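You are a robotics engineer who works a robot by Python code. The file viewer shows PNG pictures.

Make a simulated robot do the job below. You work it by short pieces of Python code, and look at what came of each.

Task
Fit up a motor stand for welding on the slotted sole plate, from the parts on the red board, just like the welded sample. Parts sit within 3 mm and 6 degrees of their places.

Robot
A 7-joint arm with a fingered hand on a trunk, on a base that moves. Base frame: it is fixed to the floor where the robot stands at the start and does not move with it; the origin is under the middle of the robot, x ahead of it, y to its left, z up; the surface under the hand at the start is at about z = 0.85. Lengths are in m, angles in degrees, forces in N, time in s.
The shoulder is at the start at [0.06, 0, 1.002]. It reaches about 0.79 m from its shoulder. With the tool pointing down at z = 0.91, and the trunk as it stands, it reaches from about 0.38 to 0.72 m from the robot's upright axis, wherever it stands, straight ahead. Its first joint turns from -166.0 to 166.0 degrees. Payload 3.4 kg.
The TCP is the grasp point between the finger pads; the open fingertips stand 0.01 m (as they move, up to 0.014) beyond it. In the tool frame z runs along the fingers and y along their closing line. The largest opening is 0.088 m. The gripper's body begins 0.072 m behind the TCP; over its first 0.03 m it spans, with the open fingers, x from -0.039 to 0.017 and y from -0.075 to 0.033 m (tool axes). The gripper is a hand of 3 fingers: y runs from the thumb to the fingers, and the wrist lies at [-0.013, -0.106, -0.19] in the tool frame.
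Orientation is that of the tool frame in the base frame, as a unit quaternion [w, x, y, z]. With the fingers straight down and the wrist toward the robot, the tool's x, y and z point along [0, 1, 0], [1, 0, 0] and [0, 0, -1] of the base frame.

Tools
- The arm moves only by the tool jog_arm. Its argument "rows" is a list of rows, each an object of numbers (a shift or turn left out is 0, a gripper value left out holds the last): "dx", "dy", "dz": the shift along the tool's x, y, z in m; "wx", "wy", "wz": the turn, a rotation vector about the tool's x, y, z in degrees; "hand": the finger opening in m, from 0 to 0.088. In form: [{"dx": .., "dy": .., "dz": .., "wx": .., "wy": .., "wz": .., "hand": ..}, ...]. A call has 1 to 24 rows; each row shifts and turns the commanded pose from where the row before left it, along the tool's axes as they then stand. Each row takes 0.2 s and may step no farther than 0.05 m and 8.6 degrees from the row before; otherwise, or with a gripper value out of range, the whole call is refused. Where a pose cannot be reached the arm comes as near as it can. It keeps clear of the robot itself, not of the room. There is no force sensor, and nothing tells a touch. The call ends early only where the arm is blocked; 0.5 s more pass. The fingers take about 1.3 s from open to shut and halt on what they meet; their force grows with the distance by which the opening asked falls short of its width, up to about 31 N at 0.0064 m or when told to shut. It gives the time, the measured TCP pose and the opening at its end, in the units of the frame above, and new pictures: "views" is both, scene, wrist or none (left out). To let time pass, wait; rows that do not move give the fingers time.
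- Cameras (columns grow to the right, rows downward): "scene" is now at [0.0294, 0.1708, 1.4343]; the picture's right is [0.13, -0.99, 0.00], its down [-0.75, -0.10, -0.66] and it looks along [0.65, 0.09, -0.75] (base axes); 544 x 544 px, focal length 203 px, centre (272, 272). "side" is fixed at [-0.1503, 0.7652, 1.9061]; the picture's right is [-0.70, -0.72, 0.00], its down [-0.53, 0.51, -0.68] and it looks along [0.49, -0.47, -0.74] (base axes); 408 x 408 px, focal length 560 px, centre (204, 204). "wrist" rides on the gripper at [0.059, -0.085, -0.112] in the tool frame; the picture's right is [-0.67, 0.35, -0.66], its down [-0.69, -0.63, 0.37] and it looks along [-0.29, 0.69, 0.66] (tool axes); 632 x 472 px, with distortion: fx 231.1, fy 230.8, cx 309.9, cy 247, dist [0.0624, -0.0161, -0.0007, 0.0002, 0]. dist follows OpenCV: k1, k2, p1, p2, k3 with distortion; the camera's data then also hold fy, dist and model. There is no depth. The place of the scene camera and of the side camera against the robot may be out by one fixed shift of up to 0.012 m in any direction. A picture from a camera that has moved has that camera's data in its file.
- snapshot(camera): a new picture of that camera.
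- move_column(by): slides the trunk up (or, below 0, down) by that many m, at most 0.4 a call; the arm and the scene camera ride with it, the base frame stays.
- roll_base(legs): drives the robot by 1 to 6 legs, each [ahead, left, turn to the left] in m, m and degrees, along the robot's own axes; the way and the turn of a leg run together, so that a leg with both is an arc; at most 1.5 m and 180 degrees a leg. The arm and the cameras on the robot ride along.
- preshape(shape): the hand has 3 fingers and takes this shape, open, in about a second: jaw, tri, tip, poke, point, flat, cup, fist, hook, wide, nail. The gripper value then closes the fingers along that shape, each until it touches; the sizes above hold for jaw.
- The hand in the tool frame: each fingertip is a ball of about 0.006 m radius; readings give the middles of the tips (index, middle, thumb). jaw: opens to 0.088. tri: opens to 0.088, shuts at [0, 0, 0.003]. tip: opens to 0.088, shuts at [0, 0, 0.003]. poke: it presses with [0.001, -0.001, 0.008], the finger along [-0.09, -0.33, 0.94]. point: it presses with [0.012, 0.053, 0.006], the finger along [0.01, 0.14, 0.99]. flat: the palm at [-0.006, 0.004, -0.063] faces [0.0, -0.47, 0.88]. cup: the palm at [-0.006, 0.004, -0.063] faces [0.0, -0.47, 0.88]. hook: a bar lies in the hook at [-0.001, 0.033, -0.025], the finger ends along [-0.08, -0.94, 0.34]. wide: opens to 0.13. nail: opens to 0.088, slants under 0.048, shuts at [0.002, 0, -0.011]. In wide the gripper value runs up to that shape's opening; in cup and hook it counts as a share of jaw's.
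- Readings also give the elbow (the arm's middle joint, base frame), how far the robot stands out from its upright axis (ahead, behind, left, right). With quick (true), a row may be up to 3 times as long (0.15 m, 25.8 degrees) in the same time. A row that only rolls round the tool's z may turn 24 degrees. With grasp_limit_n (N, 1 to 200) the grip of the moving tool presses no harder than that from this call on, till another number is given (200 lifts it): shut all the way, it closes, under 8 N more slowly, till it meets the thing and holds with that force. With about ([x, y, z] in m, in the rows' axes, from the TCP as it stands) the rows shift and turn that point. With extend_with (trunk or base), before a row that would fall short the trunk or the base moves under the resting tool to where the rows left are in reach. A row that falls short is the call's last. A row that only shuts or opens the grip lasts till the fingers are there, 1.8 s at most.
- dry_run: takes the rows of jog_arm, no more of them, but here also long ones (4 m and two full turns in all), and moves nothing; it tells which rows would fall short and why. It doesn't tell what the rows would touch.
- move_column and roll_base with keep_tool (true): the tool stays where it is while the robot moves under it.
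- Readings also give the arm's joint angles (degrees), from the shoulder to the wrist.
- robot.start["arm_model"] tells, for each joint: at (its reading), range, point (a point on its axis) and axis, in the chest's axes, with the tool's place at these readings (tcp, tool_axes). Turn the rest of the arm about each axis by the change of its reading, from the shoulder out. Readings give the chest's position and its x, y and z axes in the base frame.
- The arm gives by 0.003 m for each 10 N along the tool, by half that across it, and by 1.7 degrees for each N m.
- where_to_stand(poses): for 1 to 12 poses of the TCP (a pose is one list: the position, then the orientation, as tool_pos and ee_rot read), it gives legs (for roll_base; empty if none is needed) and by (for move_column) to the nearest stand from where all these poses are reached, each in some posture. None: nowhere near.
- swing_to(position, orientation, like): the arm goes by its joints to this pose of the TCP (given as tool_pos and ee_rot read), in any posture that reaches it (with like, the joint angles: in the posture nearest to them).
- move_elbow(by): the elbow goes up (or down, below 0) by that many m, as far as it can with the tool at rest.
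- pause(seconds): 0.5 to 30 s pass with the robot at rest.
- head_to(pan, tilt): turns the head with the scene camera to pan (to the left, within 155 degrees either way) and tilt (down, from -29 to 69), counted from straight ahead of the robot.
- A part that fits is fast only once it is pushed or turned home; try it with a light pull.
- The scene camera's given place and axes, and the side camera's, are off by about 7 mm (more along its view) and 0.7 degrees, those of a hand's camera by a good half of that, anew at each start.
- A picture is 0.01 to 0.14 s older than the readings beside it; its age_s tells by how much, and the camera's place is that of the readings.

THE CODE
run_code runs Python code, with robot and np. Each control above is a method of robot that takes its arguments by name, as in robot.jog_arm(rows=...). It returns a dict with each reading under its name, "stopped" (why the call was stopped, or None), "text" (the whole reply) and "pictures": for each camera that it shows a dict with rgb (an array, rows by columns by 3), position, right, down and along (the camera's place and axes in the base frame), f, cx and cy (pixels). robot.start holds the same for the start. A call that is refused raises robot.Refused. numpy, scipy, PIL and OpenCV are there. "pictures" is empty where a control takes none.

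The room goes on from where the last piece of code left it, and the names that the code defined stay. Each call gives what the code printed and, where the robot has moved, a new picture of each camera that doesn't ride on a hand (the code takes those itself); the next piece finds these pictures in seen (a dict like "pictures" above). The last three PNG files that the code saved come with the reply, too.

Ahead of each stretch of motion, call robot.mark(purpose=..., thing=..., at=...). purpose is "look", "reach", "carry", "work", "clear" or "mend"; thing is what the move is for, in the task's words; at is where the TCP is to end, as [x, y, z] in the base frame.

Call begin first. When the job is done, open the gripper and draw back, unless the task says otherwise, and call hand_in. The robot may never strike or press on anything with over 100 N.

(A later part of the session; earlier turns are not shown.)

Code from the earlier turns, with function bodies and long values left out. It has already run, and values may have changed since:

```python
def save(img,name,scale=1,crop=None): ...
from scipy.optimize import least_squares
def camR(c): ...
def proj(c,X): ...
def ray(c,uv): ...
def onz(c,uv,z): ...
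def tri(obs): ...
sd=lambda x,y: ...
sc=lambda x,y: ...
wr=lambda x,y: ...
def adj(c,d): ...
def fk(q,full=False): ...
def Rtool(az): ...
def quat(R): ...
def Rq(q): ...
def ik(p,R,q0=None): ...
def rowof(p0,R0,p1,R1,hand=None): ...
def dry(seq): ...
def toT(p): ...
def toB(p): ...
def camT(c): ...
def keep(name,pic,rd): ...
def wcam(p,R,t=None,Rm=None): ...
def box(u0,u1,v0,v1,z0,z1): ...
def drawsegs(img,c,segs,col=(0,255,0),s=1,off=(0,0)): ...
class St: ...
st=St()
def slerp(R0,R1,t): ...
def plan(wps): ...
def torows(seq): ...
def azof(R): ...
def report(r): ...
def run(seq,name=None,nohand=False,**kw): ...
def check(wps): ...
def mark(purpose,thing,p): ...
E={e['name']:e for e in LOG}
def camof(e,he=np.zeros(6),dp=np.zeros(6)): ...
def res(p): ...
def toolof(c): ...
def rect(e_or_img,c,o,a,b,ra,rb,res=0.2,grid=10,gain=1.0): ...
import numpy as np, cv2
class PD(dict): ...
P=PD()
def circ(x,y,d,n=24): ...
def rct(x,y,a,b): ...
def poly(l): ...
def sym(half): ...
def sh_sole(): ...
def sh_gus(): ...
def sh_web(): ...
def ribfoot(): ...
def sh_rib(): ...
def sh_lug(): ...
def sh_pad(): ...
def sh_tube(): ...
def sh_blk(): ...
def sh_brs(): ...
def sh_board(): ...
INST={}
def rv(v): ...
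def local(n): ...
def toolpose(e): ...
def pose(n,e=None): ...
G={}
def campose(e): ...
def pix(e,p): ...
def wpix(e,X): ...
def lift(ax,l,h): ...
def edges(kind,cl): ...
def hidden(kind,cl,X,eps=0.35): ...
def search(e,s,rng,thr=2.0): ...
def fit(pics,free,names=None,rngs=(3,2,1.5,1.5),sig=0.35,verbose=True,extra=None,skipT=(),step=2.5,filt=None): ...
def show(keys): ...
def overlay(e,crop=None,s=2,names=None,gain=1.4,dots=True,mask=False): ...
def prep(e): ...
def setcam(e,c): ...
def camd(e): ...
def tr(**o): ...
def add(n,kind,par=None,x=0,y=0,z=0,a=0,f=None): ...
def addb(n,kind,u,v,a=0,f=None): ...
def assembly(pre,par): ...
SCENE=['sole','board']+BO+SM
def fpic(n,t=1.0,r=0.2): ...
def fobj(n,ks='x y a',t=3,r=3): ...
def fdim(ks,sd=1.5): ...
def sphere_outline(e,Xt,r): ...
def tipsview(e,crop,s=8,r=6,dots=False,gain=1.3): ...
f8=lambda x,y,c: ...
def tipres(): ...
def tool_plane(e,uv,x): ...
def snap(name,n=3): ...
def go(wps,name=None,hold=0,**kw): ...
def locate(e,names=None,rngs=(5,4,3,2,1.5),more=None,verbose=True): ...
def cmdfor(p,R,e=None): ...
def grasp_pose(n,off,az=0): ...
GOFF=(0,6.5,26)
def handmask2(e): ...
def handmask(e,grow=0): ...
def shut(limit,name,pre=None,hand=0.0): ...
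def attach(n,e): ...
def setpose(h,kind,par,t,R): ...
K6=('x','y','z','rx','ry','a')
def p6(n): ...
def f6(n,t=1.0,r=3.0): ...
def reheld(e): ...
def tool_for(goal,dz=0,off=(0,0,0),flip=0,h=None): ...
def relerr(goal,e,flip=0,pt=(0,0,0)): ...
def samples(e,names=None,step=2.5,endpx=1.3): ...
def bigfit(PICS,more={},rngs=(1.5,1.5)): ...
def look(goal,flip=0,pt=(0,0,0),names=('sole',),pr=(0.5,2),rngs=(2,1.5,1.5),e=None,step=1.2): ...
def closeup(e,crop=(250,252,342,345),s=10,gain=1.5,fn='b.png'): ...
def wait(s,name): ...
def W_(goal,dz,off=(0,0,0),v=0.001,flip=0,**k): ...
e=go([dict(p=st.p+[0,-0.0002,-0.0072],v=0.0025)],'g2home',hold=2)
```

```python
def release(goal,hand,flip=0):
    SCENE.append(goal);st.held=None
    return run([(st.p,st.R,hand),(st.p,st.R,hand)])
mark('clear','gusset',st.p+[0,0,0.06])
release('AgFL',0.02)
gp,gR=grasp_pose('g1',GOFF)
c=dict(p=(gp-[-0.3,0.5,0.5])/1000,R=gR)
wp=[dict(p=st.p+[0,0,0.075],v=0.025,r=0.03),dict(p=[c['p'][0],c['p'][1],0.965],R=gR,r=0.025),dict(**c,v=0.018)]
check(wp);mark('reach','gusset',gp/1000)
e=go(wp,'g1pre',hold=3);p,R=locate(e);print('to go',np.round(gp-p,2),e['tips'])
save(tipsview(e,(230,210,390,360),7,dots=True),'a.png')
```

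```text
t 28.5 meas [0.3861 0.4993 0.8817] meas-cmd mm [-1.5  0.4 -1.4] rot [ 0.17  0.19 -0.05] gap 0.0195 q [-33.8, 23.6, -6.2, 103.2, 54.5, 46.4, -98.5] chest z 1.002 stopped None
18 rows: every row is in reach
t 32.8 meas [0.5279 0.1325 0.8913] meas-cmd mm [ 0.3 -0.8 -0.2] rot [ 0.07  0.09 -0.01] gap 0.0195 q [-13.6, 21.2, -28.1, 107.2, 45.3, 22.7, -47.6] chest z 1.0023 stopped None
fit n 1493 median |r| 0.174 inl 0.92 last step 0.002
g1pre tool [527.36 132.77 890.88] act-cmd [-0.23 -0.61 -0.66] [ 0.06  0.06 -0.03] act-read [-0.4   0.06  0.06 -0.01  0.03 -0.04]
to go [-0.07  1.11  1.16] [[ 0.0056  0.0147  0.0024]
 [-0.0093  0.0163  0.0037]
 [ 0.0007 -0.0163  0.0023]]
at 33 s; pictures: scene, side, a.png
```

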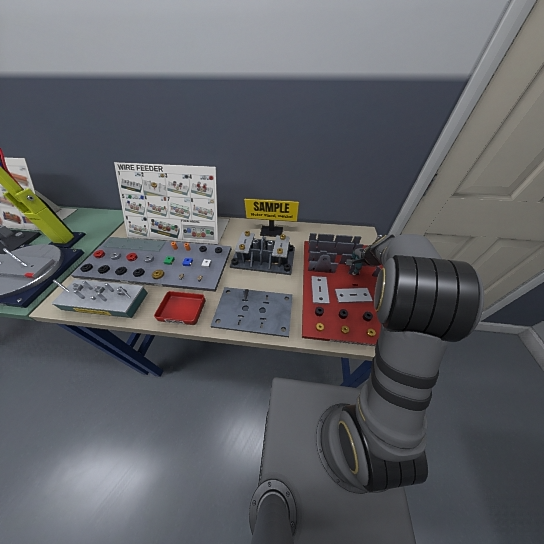

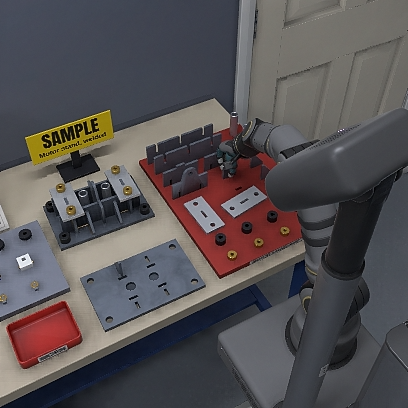

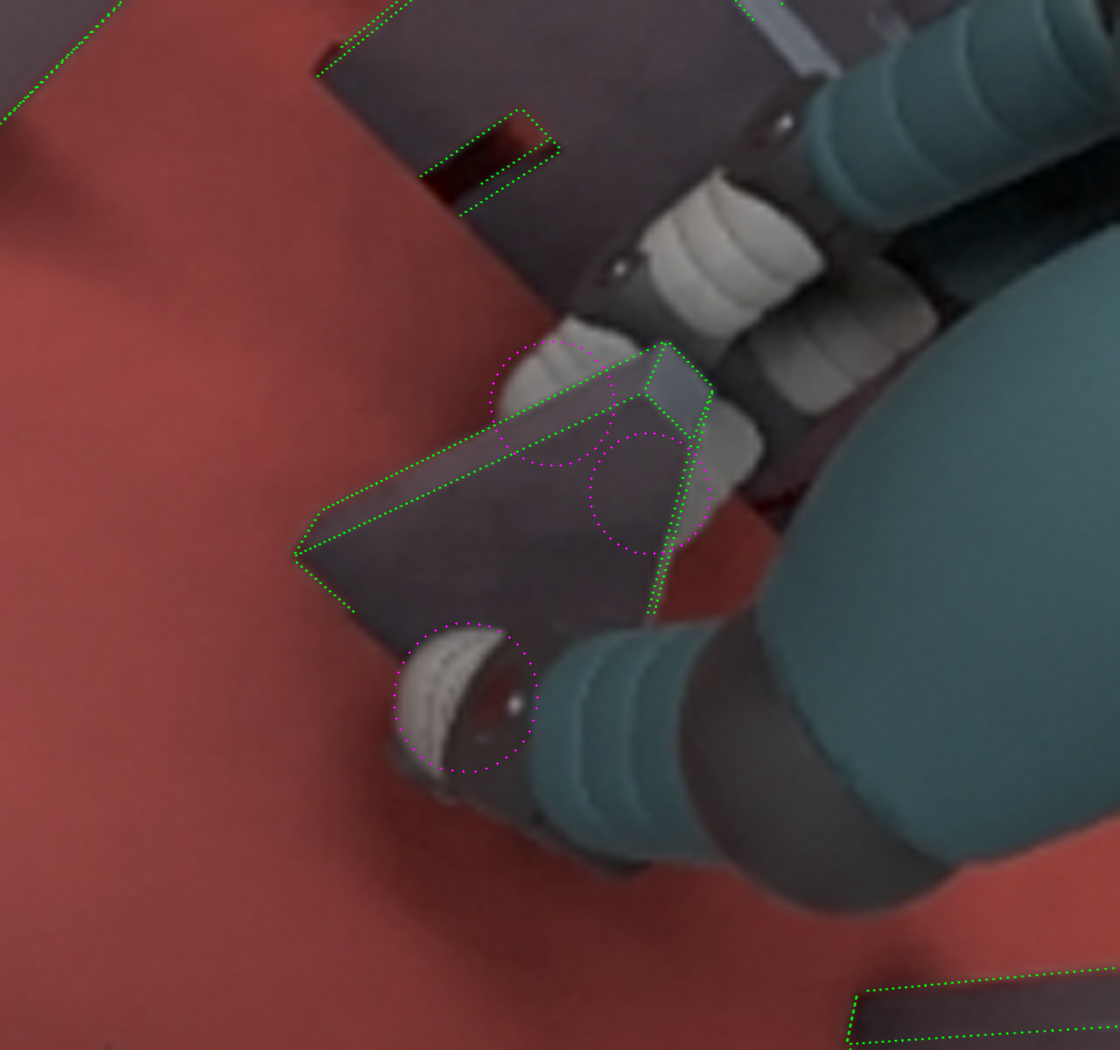

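```python
e=shut(20,'g1grip');p,R=locate(e,[n for n in SCENE if n!='g1'])
st.held=attach('g1',e);SCENE.remove('g1');print(p6(st.held),e['tips'])
h=reheld(e);z0=P[h+'.z']
fit([e],{**f6(h,0.7,2),h+'.z':(z0,0.15)},names=[h],rngs=(2,1.5,1.5),step=1.2);print(p6(h))
closeup(e,fn='a.png')
# residuals by edge with the depth held at the value known from the seated gusset
def edge_res(e,h):
    s=samples(e,[h],1.0)[h];off,w=search(e,s,1.5);t,R=pose(h,e)
    cen=wpix(e,t+R@np.array([0,4,18.]))[0];sg=np.sign(((s['uv']-cen)*s['nr']).sum(1))
    for i in np.unique(s['I']):
        m=(s['I']==i)&(w>0)
        if m.sum()>2: print('   edge',i,'n',m.sum(),'mid',np.round(s['L'][m].mean(0),1),'outward px %.2f'%np.median((off*sg)[m]),'sd %.2f'%np.std(off[m]))
for nm in('g2up','g2hov','g2w'):
    ee=E[nm];hh='g2@'+nm;fit([ee],{**f6(hh,2,2),hh+'.z':(-24.1,0.01)},names=[hh],rngs=(1.5,1.5,1.5),step=1.2);print(nm,p6(hh));edge_res(ee,hh)
```

```text
t 34.4 meas [0.5282 0.1326 0.8915] meas-cmd mm [ 0.6 -0.8 -0. ] rot [0.07 0.09 0.16] gap 0.0007 q [-13.5, 21.2, -28.1, 107.2, 45.3, 22.7, -47.7] chest z 1.0023 stopped None
fit n 1408 median |r| 0.172 inl 0.92 last step 0.003
g1grip tool [527.53 133.16 891.09] act-cmd [-0.06 -0.22 -0.45] [0.07 0.01 0.03] act-read [-0.49  0.36  0.08 -0.01  0.01 -0.06]
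[ -0.24  -5.8  -25.05  -0.07  -0.01  -0.03] [[ 0.0034  0.0064  0.003 ]
 [-0.0077  0.0056  0.0036]
 [ 0.0002 -0.0067  0.0024]]
fit n 152 median |r| 0.139 inl 0.86 last step 1.781
[ -0.12  -5.98 -25.05   0.19   0.1   -2.83]
fit n 202 median |r| 0.113 inl 0.86 last step 0.057
g2up [ -1.58  -6.82 -24.1   -0.13   0.86  -3.01]
   edge 0 n 9 mid [-3.  15.1 49.8] outward px -0.12 sd 0.13
   edge 1 n 9 mid [-3.   8.8 45.4] outward px -0.03 sd 0.12
   edge 2 n 5 mid [ -3.  -19.9   3.5] outward px -0.24 sd 0.09
   edge 3 n 12 mid [ -3.  -14.4   0. ] outward px -0.11 sd 0.18
   edge 4 n 6 mid [-3.  -9.  -4.4] outward px 0.44 sd 0.05
   edge 6 n 22 mid [-3.  0. -9.] outward px 0.09 sd 0.11
   edge 8 n 6 mid [-3.   9.  -4.4] outward px 0.70 sd 0.64
   edge 9 n 11 mid [-3.  13.3  0. ] outward px -0.13 sd 0.13
   edge 11 n 56 mid [-3.  17.9 26.2] outward px -0.02 sd 0.15
   edge 12 n 8 mid [ 3.  15.1 49.8] outward px -0.16 sd 0.41
   edge 13 n 18 mid [ 3.   6.3 42.1] outward px -0.05 sd 0.75
   edge 23 n 59 mid [ 3.  17.9 25.1] outward px 0.03 sd 0.27
   edge 24 n 5 mid [-0.2 17.9 49.8] outward px -0.75 sd 0.37
   edge 25 n 6 mid [ 0.  12.2 49.8] outward px 0.20 sd 0.48
   edge 32 n 5 mid [ 0.   9.  -8.7] outward px -0.72 sd 0.34
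   edge 35 n 6 mid [ 0.  17.9  0.3] outward px 0.09 sd 0.12
fit n 202 median |r| 0.128 inl 0.87 last step 0.017
g2hov [ -1.64  -7.11 -24.1   -0.26   1.42  -2.97]
   edge 0 n 9 mid [-3.  15.1 49.8] outward px 0.07 sd 0.08
   edge 1 n 11 mid [-3.   8.3 44.7] outward px -0.02 sd 0.11
   edge 2 n 4 mid [ -3.  -19.9   3.1] outward px -0.12 sd 0.04
   edge 3 n 12 mid [ -3.  -14.4   0. ] outward px -0.11 sd 0.06
   edge 4 n 6 mid [-3.  -9.  -4.4] outward px -0.33 sd 0.02
   edge 6 n 22 mid [-3.  0. -9.] outward px 0.22 sd 0.15
   edge 8 n 5 mid [-3.   9.  -4.3] outward px 0.25 sd 0.50
   edge 9 n 11 mid [-3.  13.3  0. ] outward px -0.16 sd 0.24
   edge 11 n 59 mid [-3.  17.9 25.1] outward px 0.01 sd 0.23
   edge 12 n 8 mid [ 3.  15.1 49.8] outward px -0.13 sd 0.10
   edge 13 n 18 mid [ 3.   6.4 42.2] outward px 0.60 sd 0.73
   edge 23 n 58 mid [ 3.  17.9 25. ] outward px -0.09 sd 0.33
   edge 24 n 6 mid [ 0.  17.9 49.8] outward px -0.46 sd 0.02
   edge 25 n 6 mid [ 0.  12.2 49.8] outward px 0.99 sd 0.70
   edge 32 n 5 mid [ 0.   9.  -8.7] outward px -0.43 sd 0.59
   edge 35 n 6 mid [-0.  17.9  0.3] outward px 0.11 sd 0.11
fit n 194 median |r| 0.138 inl 0.85 last step 0.058
g2w [ -1.61  -7.25 -24.1    0.28   1.34  -1.02]
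   edge 0 n 8 mid [-3.  15.1 49.8] outward px 0.08 sd 0.05
   edge 1 n 11 mid [-3.   8.1 44.5] outward px -0.11 sd 0.16
   edge 3 n 12 mid [ -3.  -14.4   0. ] outward px -0.01 sd 0.08
   edge 4 n 6 mid [-3.  -9.  -4.4] outward px -0.27 sd 0.05
   edge 6 n 14 mid [-3.   1.2 -9. ] outward px -0.03 sd 0.67
   edge 8 n 6 mid [-3.   9.  -4.4] outward px -0.01 sd 0.39
   edge 9 n 8 mid [-3.  14.2  0. ] outward px -0.13 sd 0.34
   edge 11 n 59 mid [-3.  17.9 25.1] outward px 0.04 sd 0.26
   edge 12 n 7 mid [ 3.  15.3 49.8] outward px 0.03 sd 0.10
   edge 13 n 18 mid [ 3.   5.6 41.2] outward px -0.50 sd 0.61
   edge 23 n 57 mid [ 3.  17.9 24.5] outward px -0.12 sd 0.36
   edge 24 n 7 mid [ 0.  17.9 49.8] outward px -0.35 sd 0.12
   edge 25 n 6 mid [-0.3 12.2 49.8] outward px 0.42 sd 0.51
   edge 32 n 6 mid [-0.   9.  -8.7] outward px -0.12 sd 0.12
   edge 35 n 6 mid [ 0.  17.9  0.3] outward px 0.17 sd 0.10
at 34 s; pictures: scene, side, a.png
```

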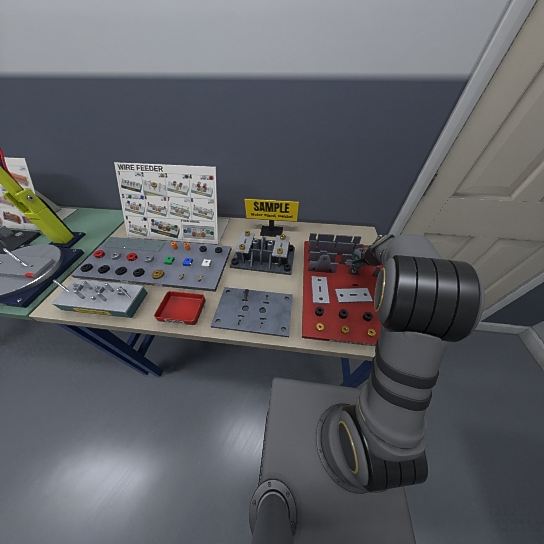

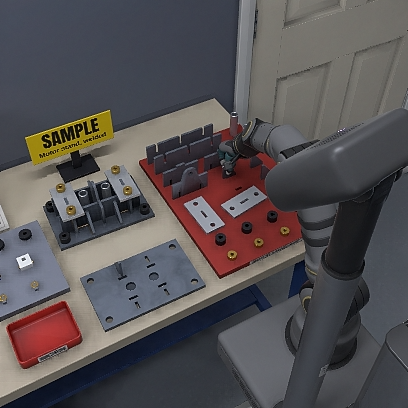

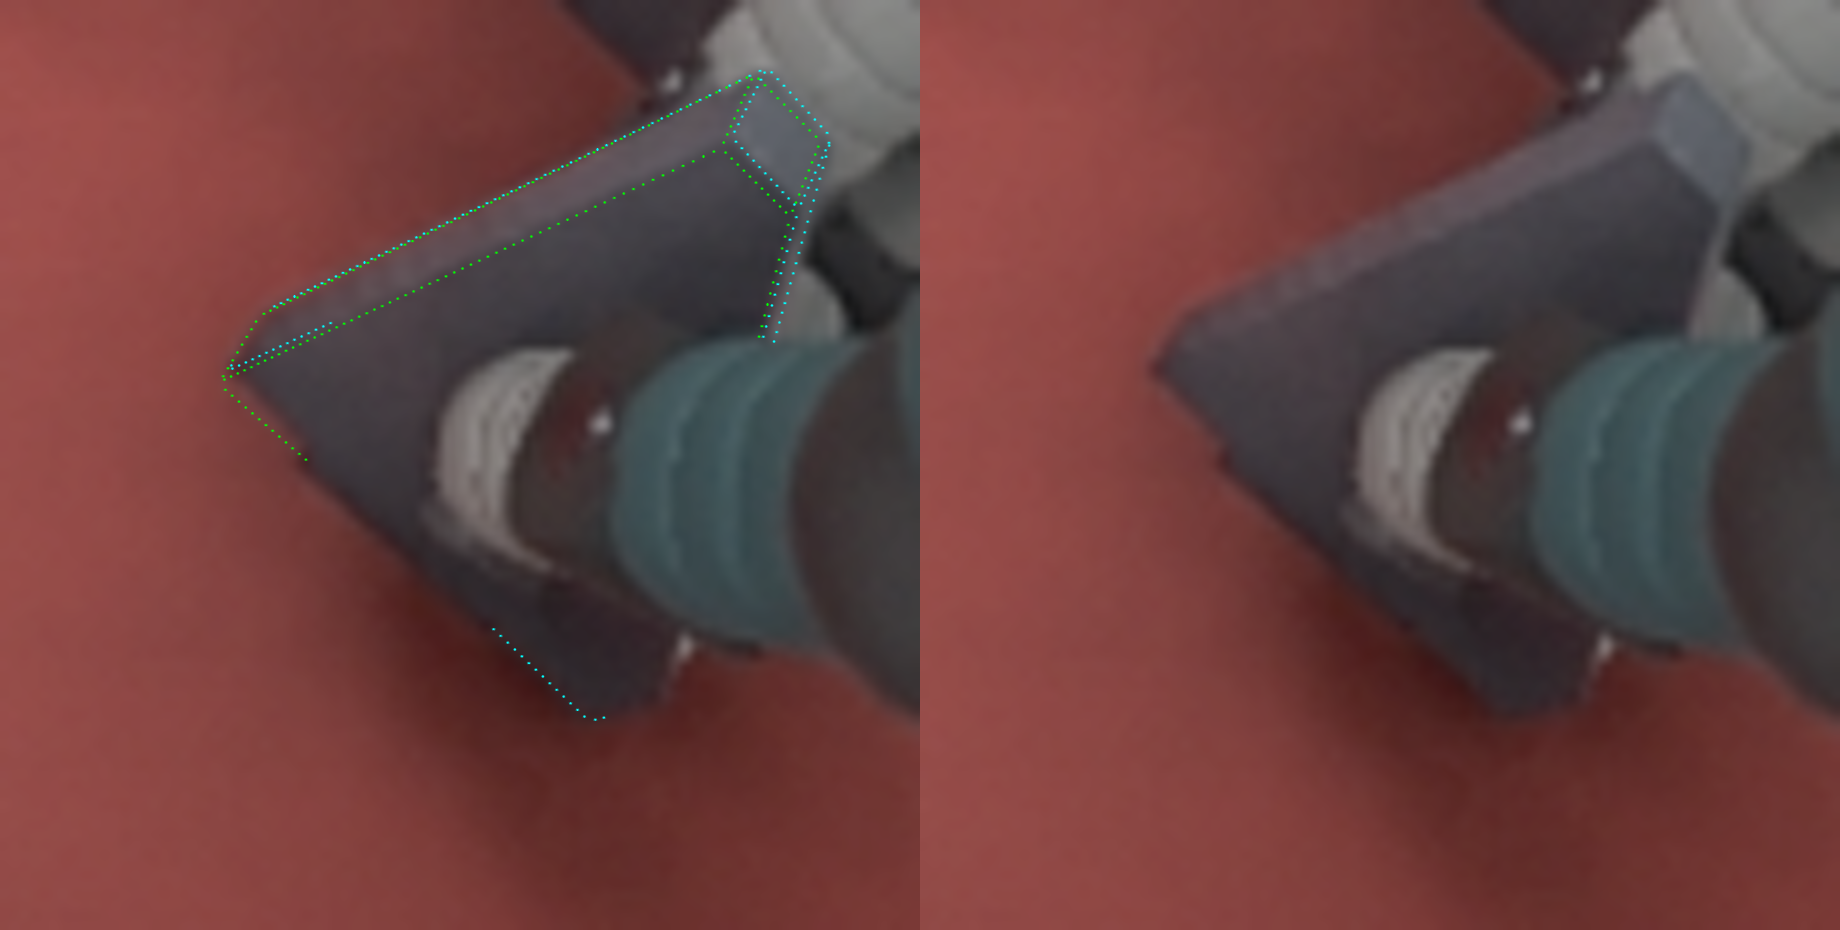

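```python
def take(n,e):
    st.held=attach(n,e);SCENE.remove(n);e['scene']=[x for x in e['scene'] if x!=n and INST[x][1]!='hand']+[st.held];print('in hand',p6(st.held));return st.held
def gfilt(e,n,s): return ~np.isin(s['I'],(13,8,24,25,32)) if INST[n][0]=='gus' else np.ones(len(s['I']))
def look(goal,flip=0,pt=(0,0,0),names=('sole',),pr=(0.7,2),rngs=(2,1.5,1.5),e=None,step=1.2,pri=None):
    e=e or st.e;h=reheld(e);locate(e,list(names));f=f6(h,*pr)
    for k,v in (pri if pri is not None else st.pri).items(): f[h+'.'+k]=v
    fit([e],f,names=[h],rngs=rngs,step=step,filt=gfilt)
    d,w=relerr(goal,e,flip,pt);print('in hand',p6(h),'sd',np.round([G['sd'][h+'.'+k] for k in K6],2),'| off',np.round(d,2),'rot',np.round(w,2));return d,w
def ff(p,R,err,rerr=(0,0,0)): return dict(p=(np.array(p)-err)/1000,R=rv(-np.array(rerr,float))@R)
E['g1grip']['scene'].remove('g1')
h=st.held;st.pri={'z':(-25.05+0.4,0.1)};P[h+'.x']=-1.0;P[h+'.ry']=0.7;P[h+'.a']=-2.3;P[h+'.z']=-24.65
c=ff(*tool_for('AgFR',9+4),(-1.4,0.1,0.9),(0.1,-0.05,-0.1))
wp=[dict(p=st.p+[0,0,0.012],v=0.006),dict(p=[st.p[0],st.p[1],0.962],v=0.025,r=0.02),dict(p=[0.46,0.22,0.962],az=35,r=0.04),dict(p=c['p']+[0,0,0.035],R=c['R'],r=0.025),dict(**c,v=0.012)]
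check(wp);mark('carry','gusset',tool_for('AgFR')[0]/1000)
e=go(wp,'g1hov',hold=5);look('AgFR',pt=(0,0,-9),rngs=(3,2,1.5,1.5));closeup(e);save(overlay(e,s=2),'a.png')
```

```text
19 rows: every row is in reach
t 39.4 meas [0.3885 0.4281 0.8977] meas-cmd mm [ 0.4 -1.1  0.9] rot [-0.04  0.21 -0.12] gap 0.0002 q [-29.7, 18.0, -11.5, 107.8, 51.0, 54.3, -103.5] chest z 1.0018 stopped None
fit n 673 median |r| 0.114 inl 0.88 last step 0.018
g1hov tool [388.34 428.92 897.94] act-cmd [ 0.18 -0.34  1.1 ] [-0.07  0.19 -0.28] act-read [-0.71 -0.15  0.47 -0.06 -0.03 -0.11]
fit n 117 median |r| 0.482 inl 0.50 last step 0.588
in hand [ -1.47  -7.92 -24.65  -2.46   2.54   2.87] sd [0.11 0.18 0.1  0.22 0.21 0.37] | off [ 3.83 -1.21 13.19] rot [-2.02 -2.4   4.98]
at 39 s; pictures: scene, side, b.png, a.png
```

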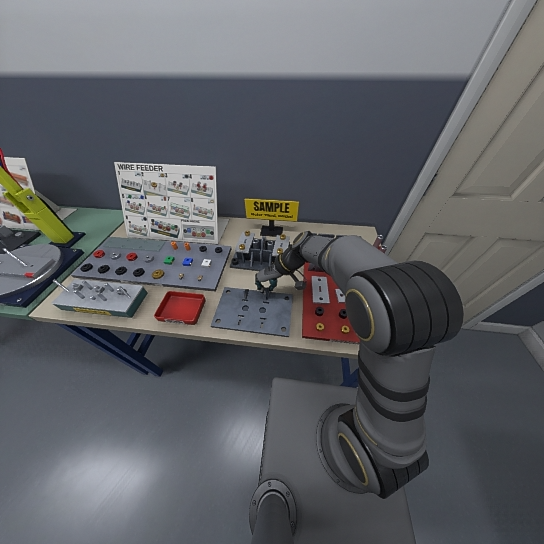

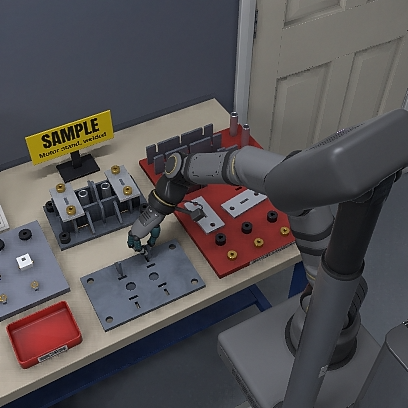

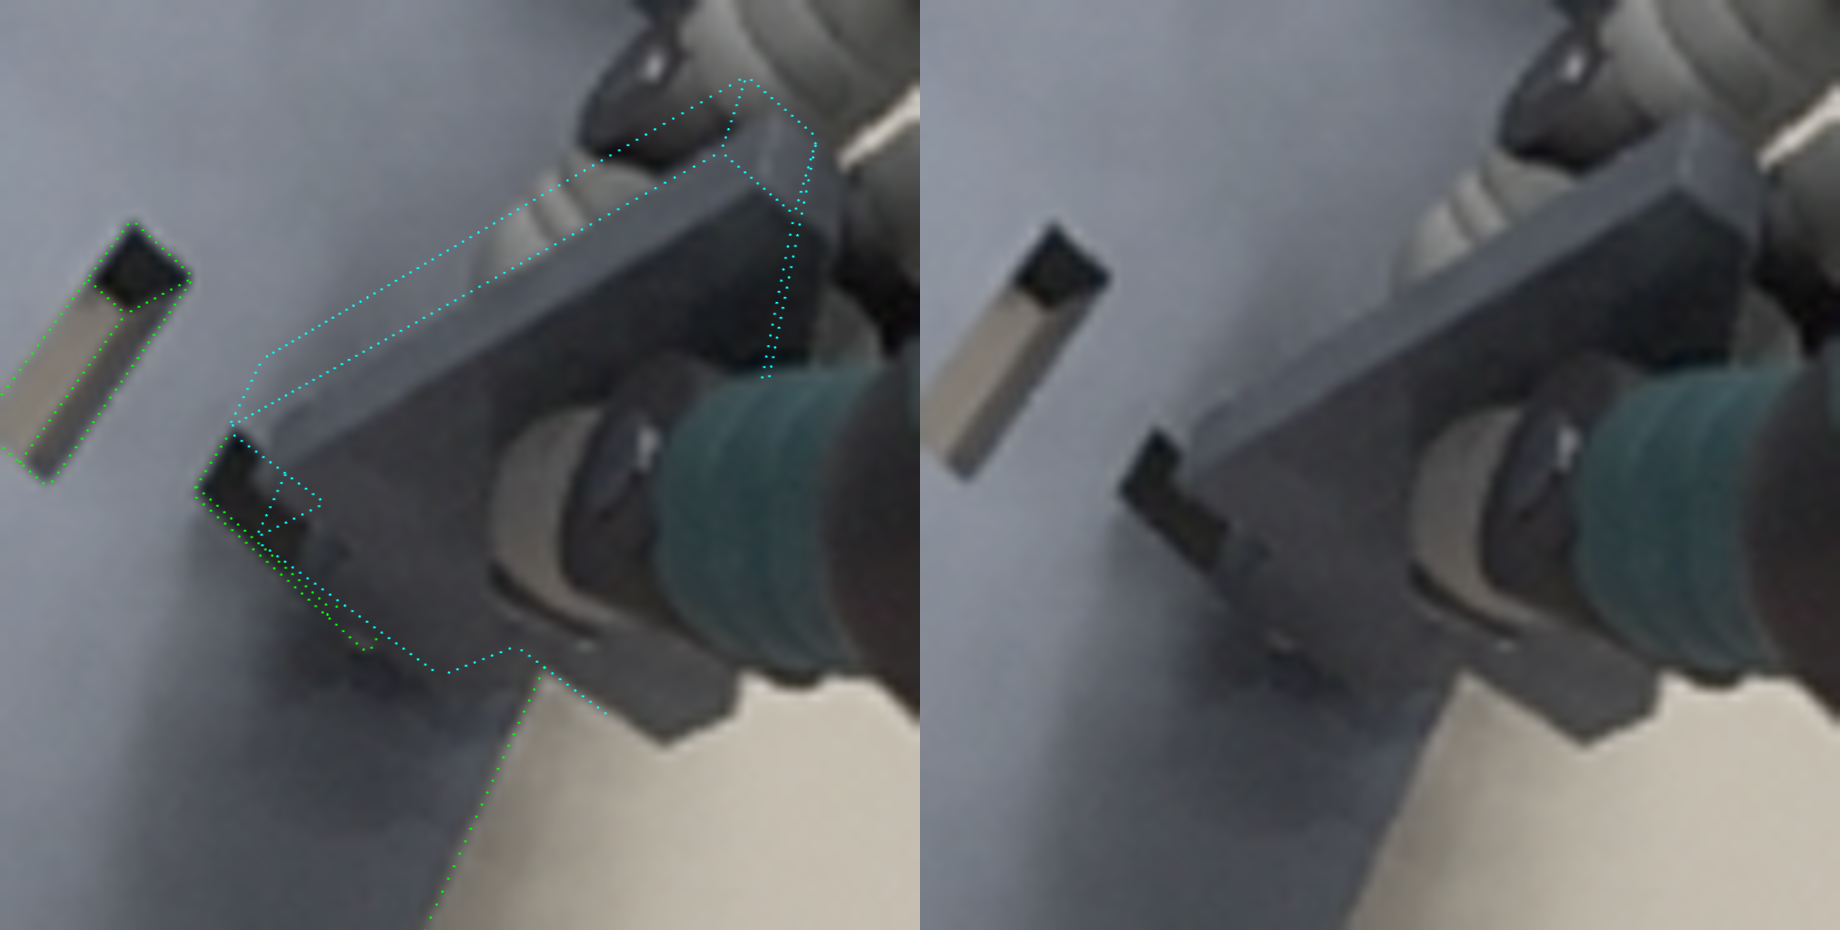

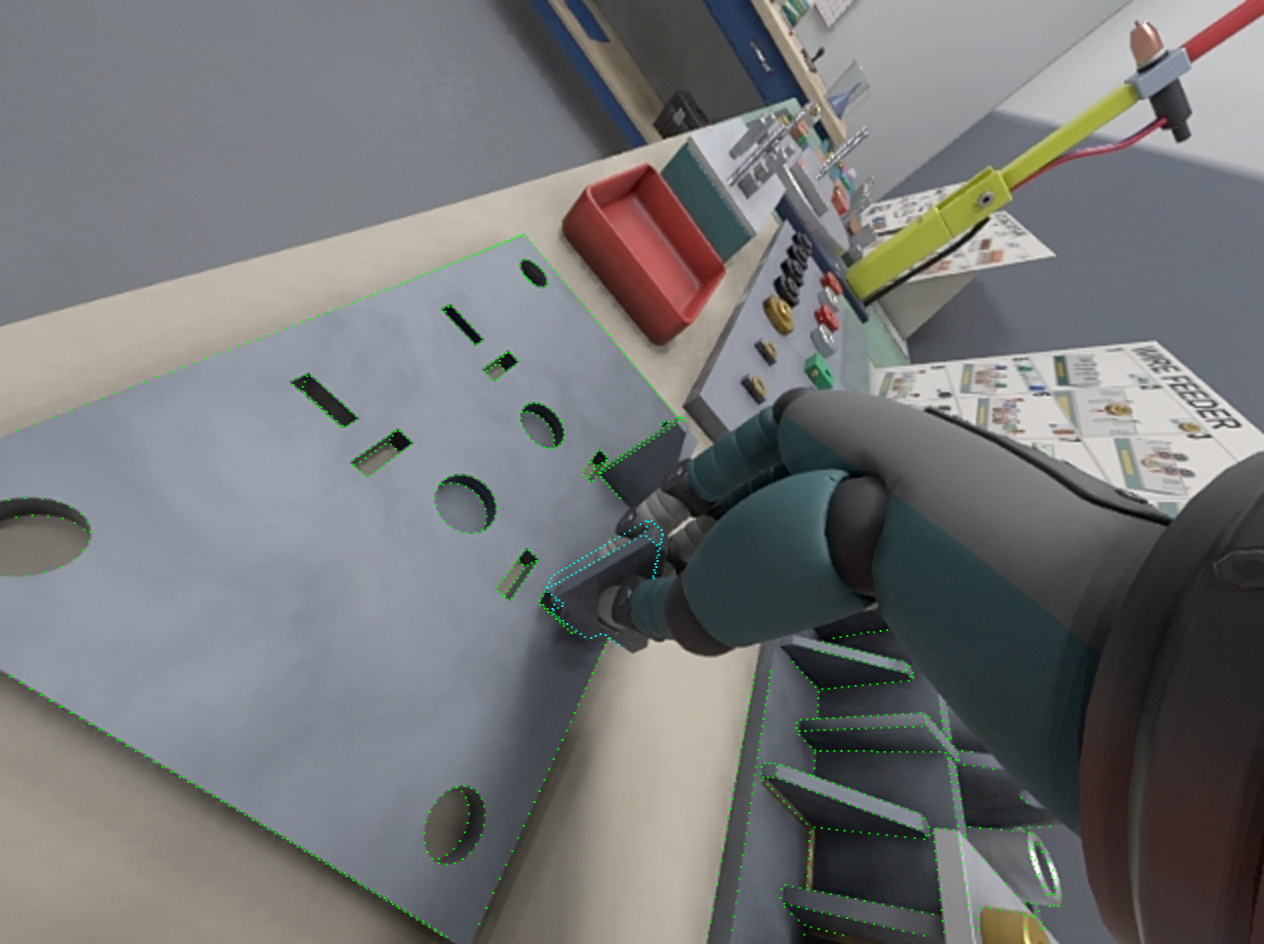

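```python
print(e['tips'],st.last['finger_gap'])
def ptfit(e,h,pairs,crop,s,pri={},t=5,r=10):
    L=np.array([a for a,b in pairs],float);uv=np.array([[crop[0]+(b[0]+.5)/s-.5,crop[1]+(b[1]+.5)/s-.5] for a,b in pairs]);x0=np.array([P[h+'.'+k] for k in K6])
    mu=np.array([pri.get(k,(x,0))[0] for k,x in zip(K6,x0)]);sd=np.array([pri.get(k,(0,t if i<3 else r))[1] for i,k in enumerate(K6)])
    def f(x):
        for k,v in zip(K6,x):P[h+'.'+k]=float(v)
        tt,R=pose(h,e);return np.r_[(wpix(e,tt+L@R.T)-uv).ravel()/0.4,(x-mu)/sd]
    s_=least_squares(f,x0);f(s_.x);print('pts',p6(h),np.round(s_.fun[:-6]*0.4,1))
h=st.held
ptfit(e,h,[((-3,17.9,49.8),(762,190)),((-3,12.2,49.8),(826,243)),((-3,17.9,0),(265,478)),((-3,-19.9,0),(665,746)),((-3,-19.9,8),(738,712)),((3,17.9,49.8),(780,115))],(250,252),10)
look('AgFR',pt=(0,0,-9),pri={},pr=(2,2));closeup(e,gain=2)
```

```text
[[ 0.0047  0.0041  0.0023]
 [-0.0119  0.0061  0.0033]
 [-0.0048 -0.0072  0.0011]] 0.0002
pts [  0.02 -12.97 -27.03  -3.05   4.89   5.88] [-0.2 -0.1  0.6  0.2  0.1 -0.  -0.1 -0.3 -0.   0.3 -0.4 -0.2]
fit n 672 median |r| 0.117 inl 0.88 last step 0.015
g1hov tool [388.34 428.92 897.94] act-cmd [ 0.18 -0.34  1.1 ] [-0.07  0.19 -0.28] act-read [-0.71 -0.15  0.47 -0.06 -0.03 -0.11]
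fit n 143 median |r| 0.130 inl 0.93 last step 0.138
in hand [ -1.25 -12.02 -26.36  -2.74   5.94   6.84] sd [0.4  0.26 0.67 0.22 0.36 0.32] | off [ 7.98 -1.36 11.51] rot [-5.52 -2.47  8.93]
at 39 s; pictures: b.png
```

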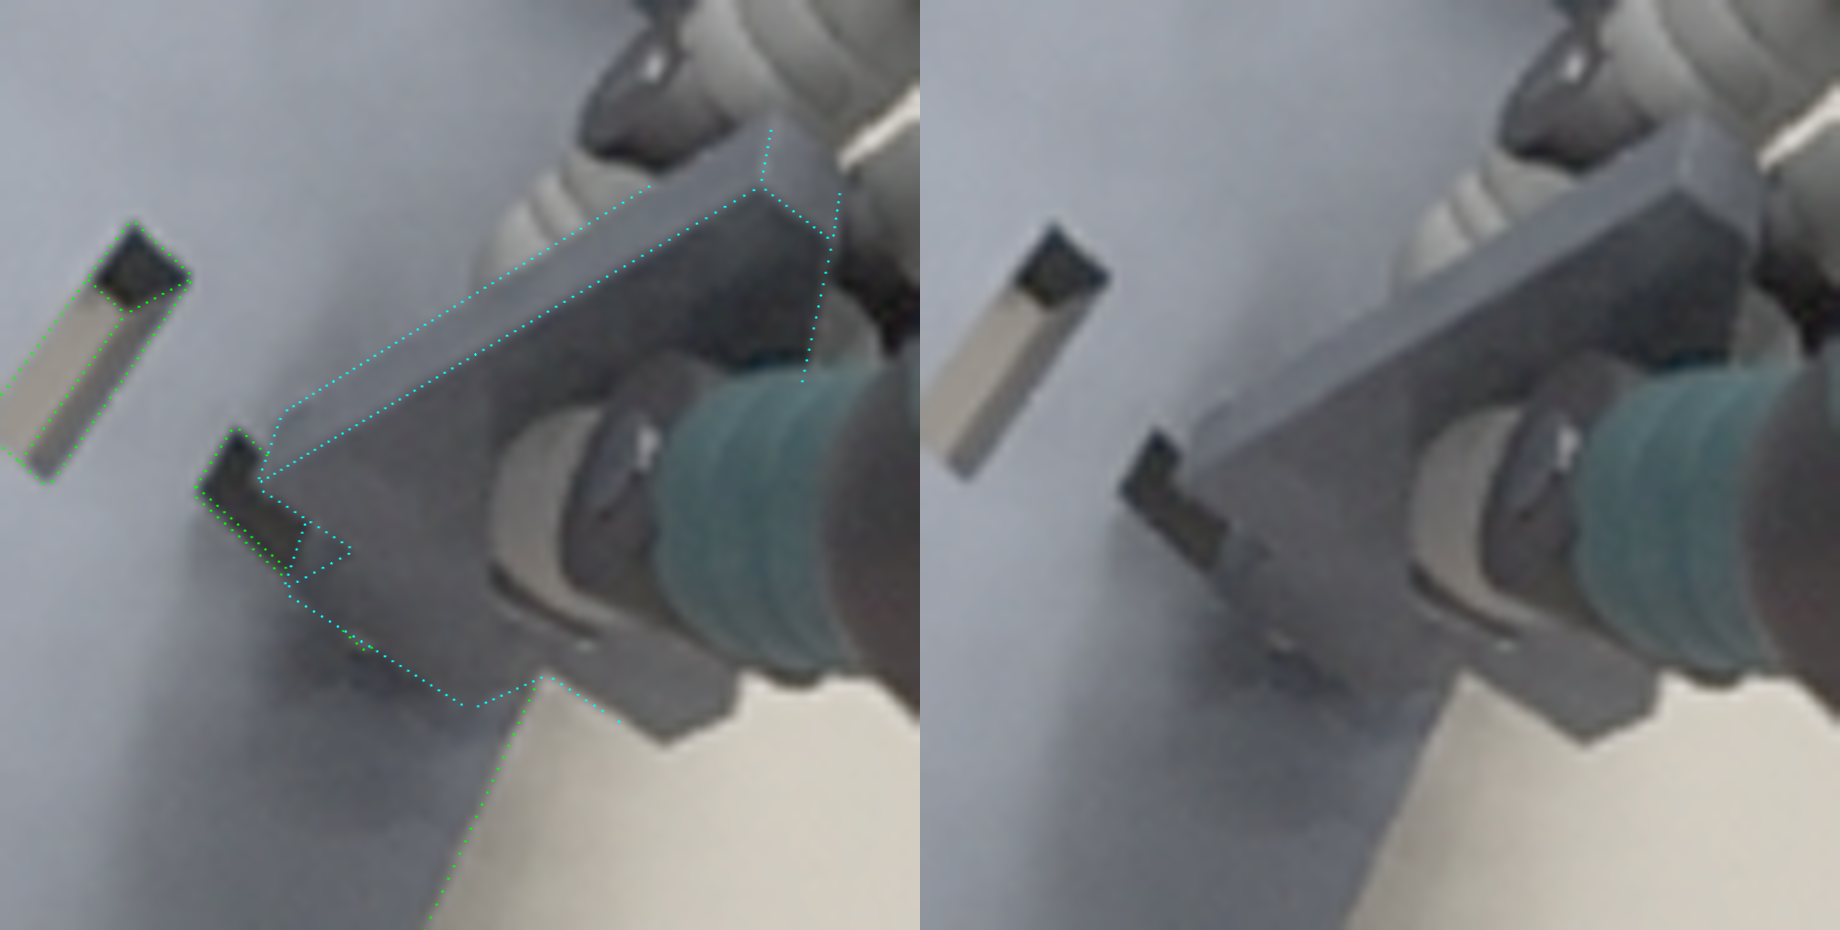

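```python
st.pri={'z':(-24.5,0.1)}
look('AgFR',pt=(0,0,-9),pr=(3,2),rngs=(1.5,1.5,1.5))
e=go([dict(**cmdfor(*tool_for('AgFR',9+2.0)),v=0.004)],'g1low',hold=5)
look('AgFR',pt=(0,0,-9),rngs=(3,2,1.5,1.5));print(e['tips']);closeup(e,gain=2)
```

```text
fit n 669 median |r| 0.115 inl 0.89 last step 0.010
g1hov tool [388.34 428.91 897.94] act-cmd [ 0.18 -0.35  1.1 ] [-0.07  0.19 -0.28] act-read [-0.71 -0.16  0.47 -0.06 -0.03 -0.11]
fit n 158 median |r| 0.144 inl 0.91 last step 0.009
in hand [ -2.32 -11.37 -24.53  -3.24   4.98   6.58] sd [0.1  0.1  0.1  0.12 0.15 0.28] | off [ 7.44 -2.31 13.32] rot [-4.56 -3.01  8.68]
t 41.4 meas [0.3823 0.4302 0.8955] meas-cmd mm [-0.5 -0.4  0.3] rot [ 0.07 -0.29 -0.06] gap 0.0001 q [-27.9, 15.7, -10.9, 113.5, 59.0, 50.8, -103.6] chest z 1.0018 stopped None
fit n 641 median |r| 0.122 inl 0.96 last step 0.003
g1low tool [382.46 429.88 896.24] act-cmd [-0.34 -0.73  1.  ] [-0.05 -0.31 -0.08] act-read [-0.69 -0.27  0.27 -0.06 -0.02 -0.03]
fit n 72 median |r| 0.467 inl 0.56 last step 0.457
in hand [ -2.87 -11.62 -24.51  -1.7    5.81   2.19] sd [0.17 0.22 0.1  0.26 0.3  0.71] | off [-0.28 -1.02 10.94] rot [-0.67  1.09 -4.1 ]
[[ 0.0043  0.0071  0.0029]
 [-0.0092  0.0029  0.0029]
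 [ 0.0026 -0.0071  0.0033]]
at 41 s; pictures: scene, side, b.png
```

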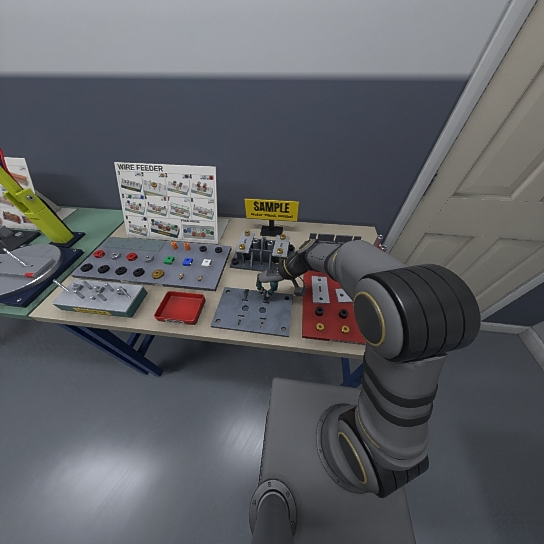

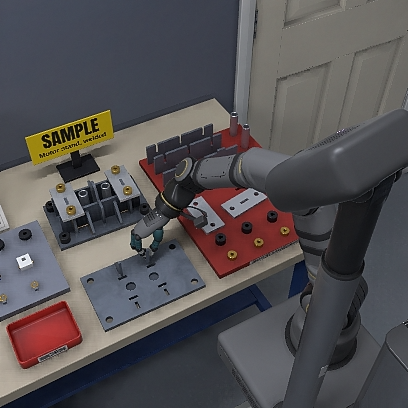

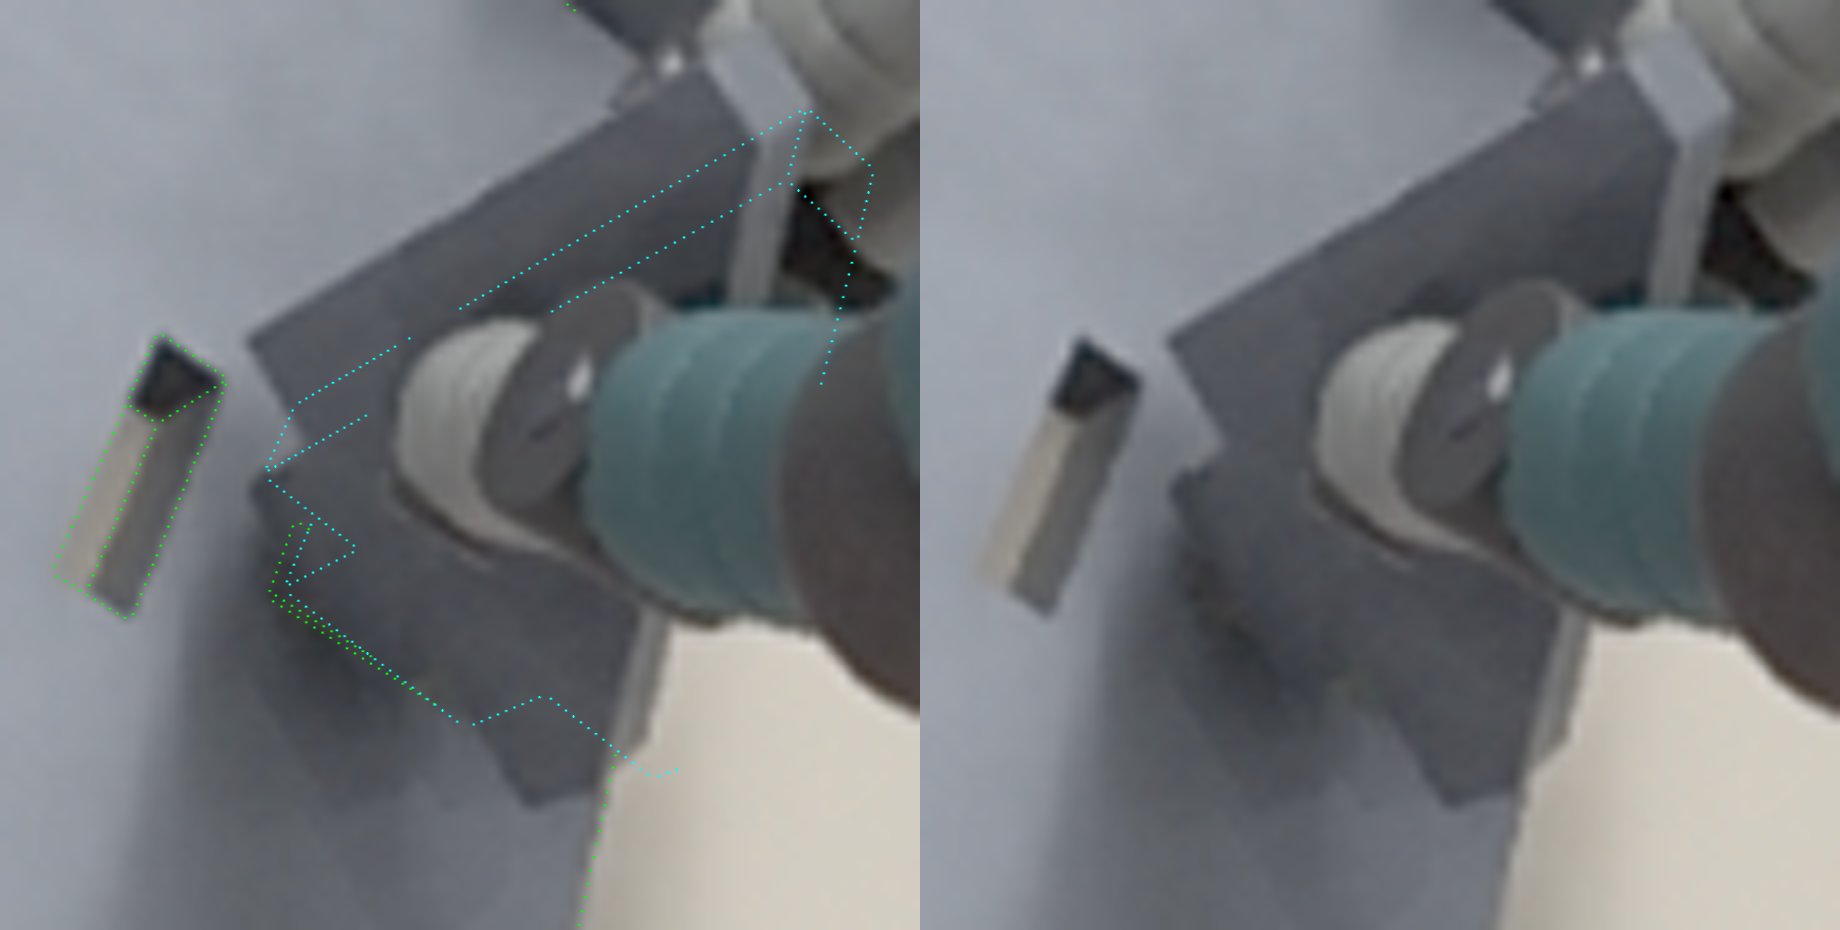

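```python
h=st.held;P[h+'.a']=-20
ptfit(e,h,[((-3,17.9,49.8),(705,62)),((-3,12.2,49.8),(760,147)),((-3,17.9,0),(247,342)),((-3,-19.9,0),(530,806)),((-3,-19.9,8),(605,785)),((3,12.2,49.8),(812,112)),((3,17.9,49.8),(757,27)),((-3,9,-9),(248,487))],(250,252),10,r=20)
look('AgFR',pt=(0,0,-9),pri={},pr=(2,2));closeup(e,gain=2)
t,R=pose(h,e);print('tab corners over the plate',[round((t+R@np.array([a,b,-9]))[2]-P['sole.z'],2) for a in(-3,3) for b in(-9,9)])
print(st.last['text'])
```

```text
pts [ -1.4   -7.1  -26.97  -3.41   1.41 -22.64] [-0.1  0.1 -0.2  0.1  0.1  0.1  0.2  0.1 -0.2 -0.1 -0.  -0.3  0.3 -0.  -0.1 -0. ]
fit n 639 median |r| 0.123 inl 0.96 last step 0.005
g1low tool [382.46 429.88 896.23] act-cmd [-0.34 -0.73  0.99] [-0.05 -0.31 -0.08] act-read [-0.68 -0.27  0.27 -0.06 -0.01 -0.03]
fit n 142 median |r| 0.107 inl 0.93 last step 0.014
in hand [ -2.85  -5.78 -25.08  -3.22   0.74 -22.86] sd [0.18 0.13 0.28 0.09 0.22 0.23] | off [-5.78  0.45 10.68] rot [  4.38   0.15 -29.32]
tab corners over the plate [np.float64(1.27), np.float64(1.66), np.float64(1.7), np.float64(2.09)]
clock: 41.4
tool_pos: [0.4806, 0.3166, 0.8955]
ee_rot: [-0.015, 0.193, 0.98, 0.049]
finger_gap: 0.0001
shape: jaw
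fingertips: [[0.0043, 0.0071, 0.0029], [-0.0092, 0.0029, 0.0029], [0.0026, -0.0071, 0.0033]]
joint angles: [-27.9, 15.7, -10.9, 113.5, 59.0, 50.8, -103.6]
elbow: [0.191, 0.1954, 1.2436]
joints allow a turn about the tool's z of: [40.0, -150.0]
trunk travel left (down, up): [-0.475, 0.115]
robot x, y, heading: [0.0363, 0.1941, -15.5]
stands out: [0.457, 0.264, 0.281, 0.28]
chest position: [0.0306, 0.1933, 1.0018]
chest axes: [[0.9647, -0.2635, 0.0003], [0.2635, 0.9647, -0.0008], [-0.0001, 0.0009, 1.0]]
head pan, tilt: [7.6, 48.8]
at 41 s; pictures: b.png
```

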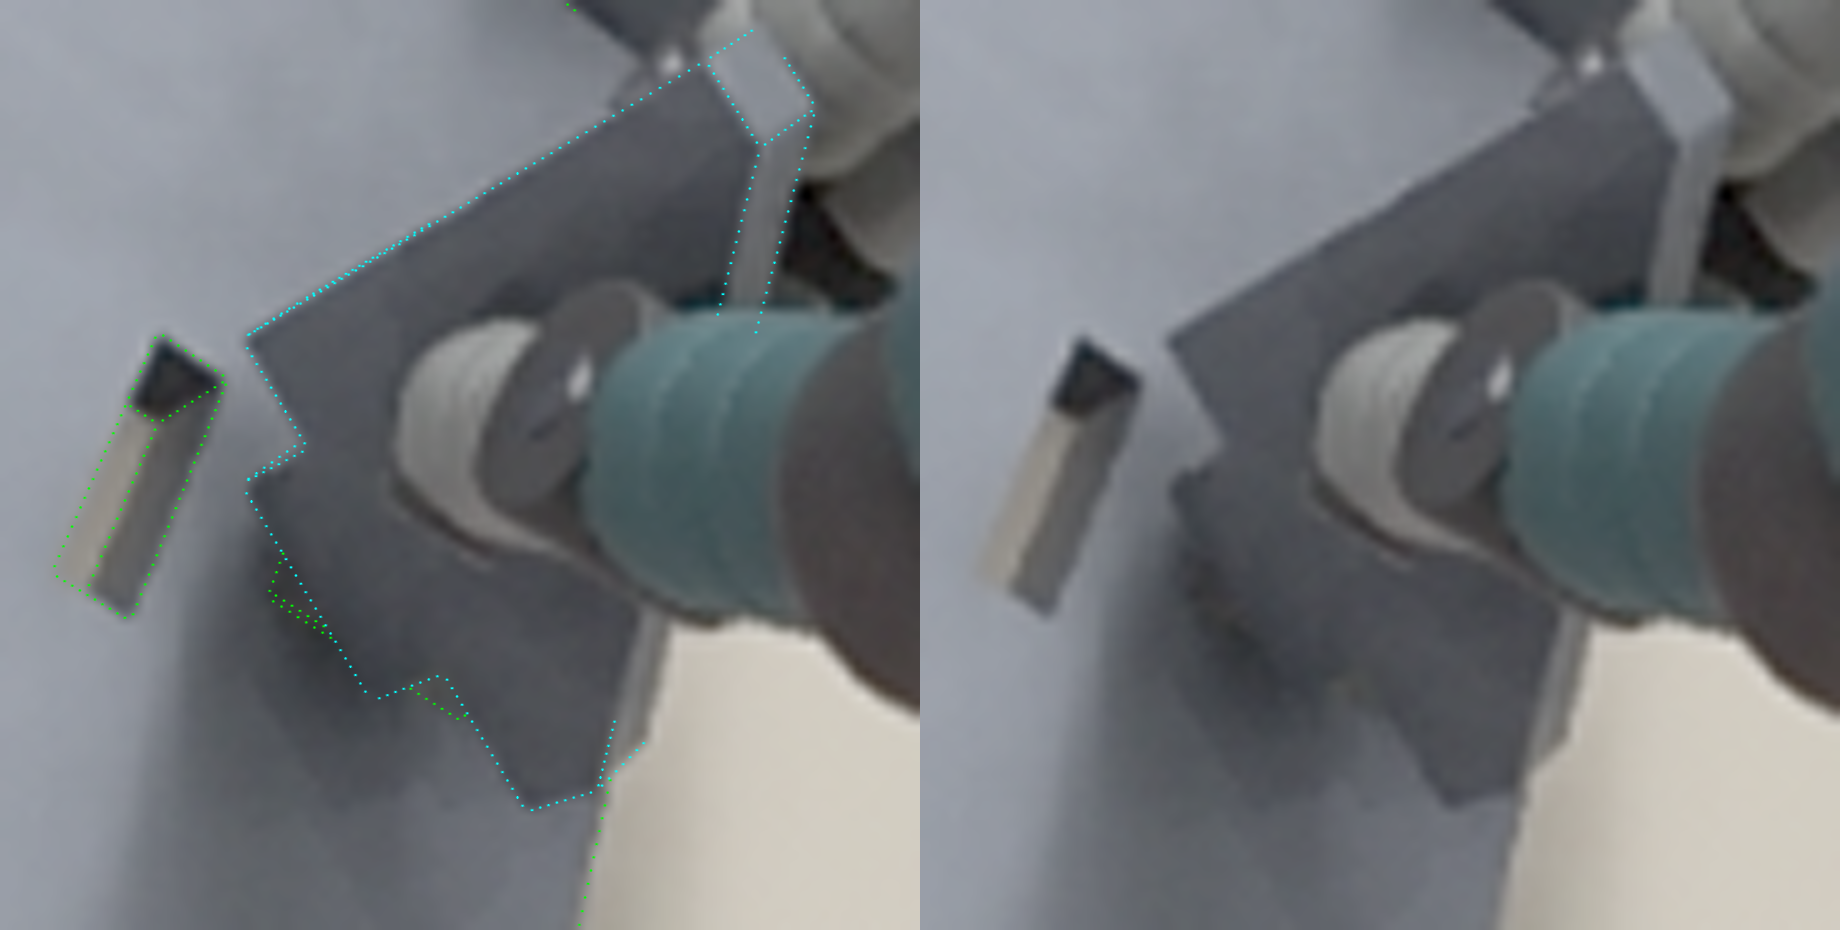

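```python
mark('mend','gusset',st.p)
e=run([(st.p,st.R,0.0)]*4,'g1soft',nohand=True,grasp_limit_n=8)
print(e['tips']);reheld(e);closeup(e,gain=2)
```

```text
t 42.7 meas [0.3822 0.4302 0.8955] meas-cmd mm [-0.6 -0.4  0.3] rot [ 0.07 -0.29 -0.06] gap 0.0001 q [-27.9, 15.7, -10.9, 113.5, 59.0, 50.8, -103.6] chest z 1.0018 stopped None
[[ 0.0043  0.0071  0.0029]
 [-0.0094  0.0049  0.003 ]
 [-0.0012 -0.0078  0.0027]]
at 43 s; pictures: scene, side, b.png
```

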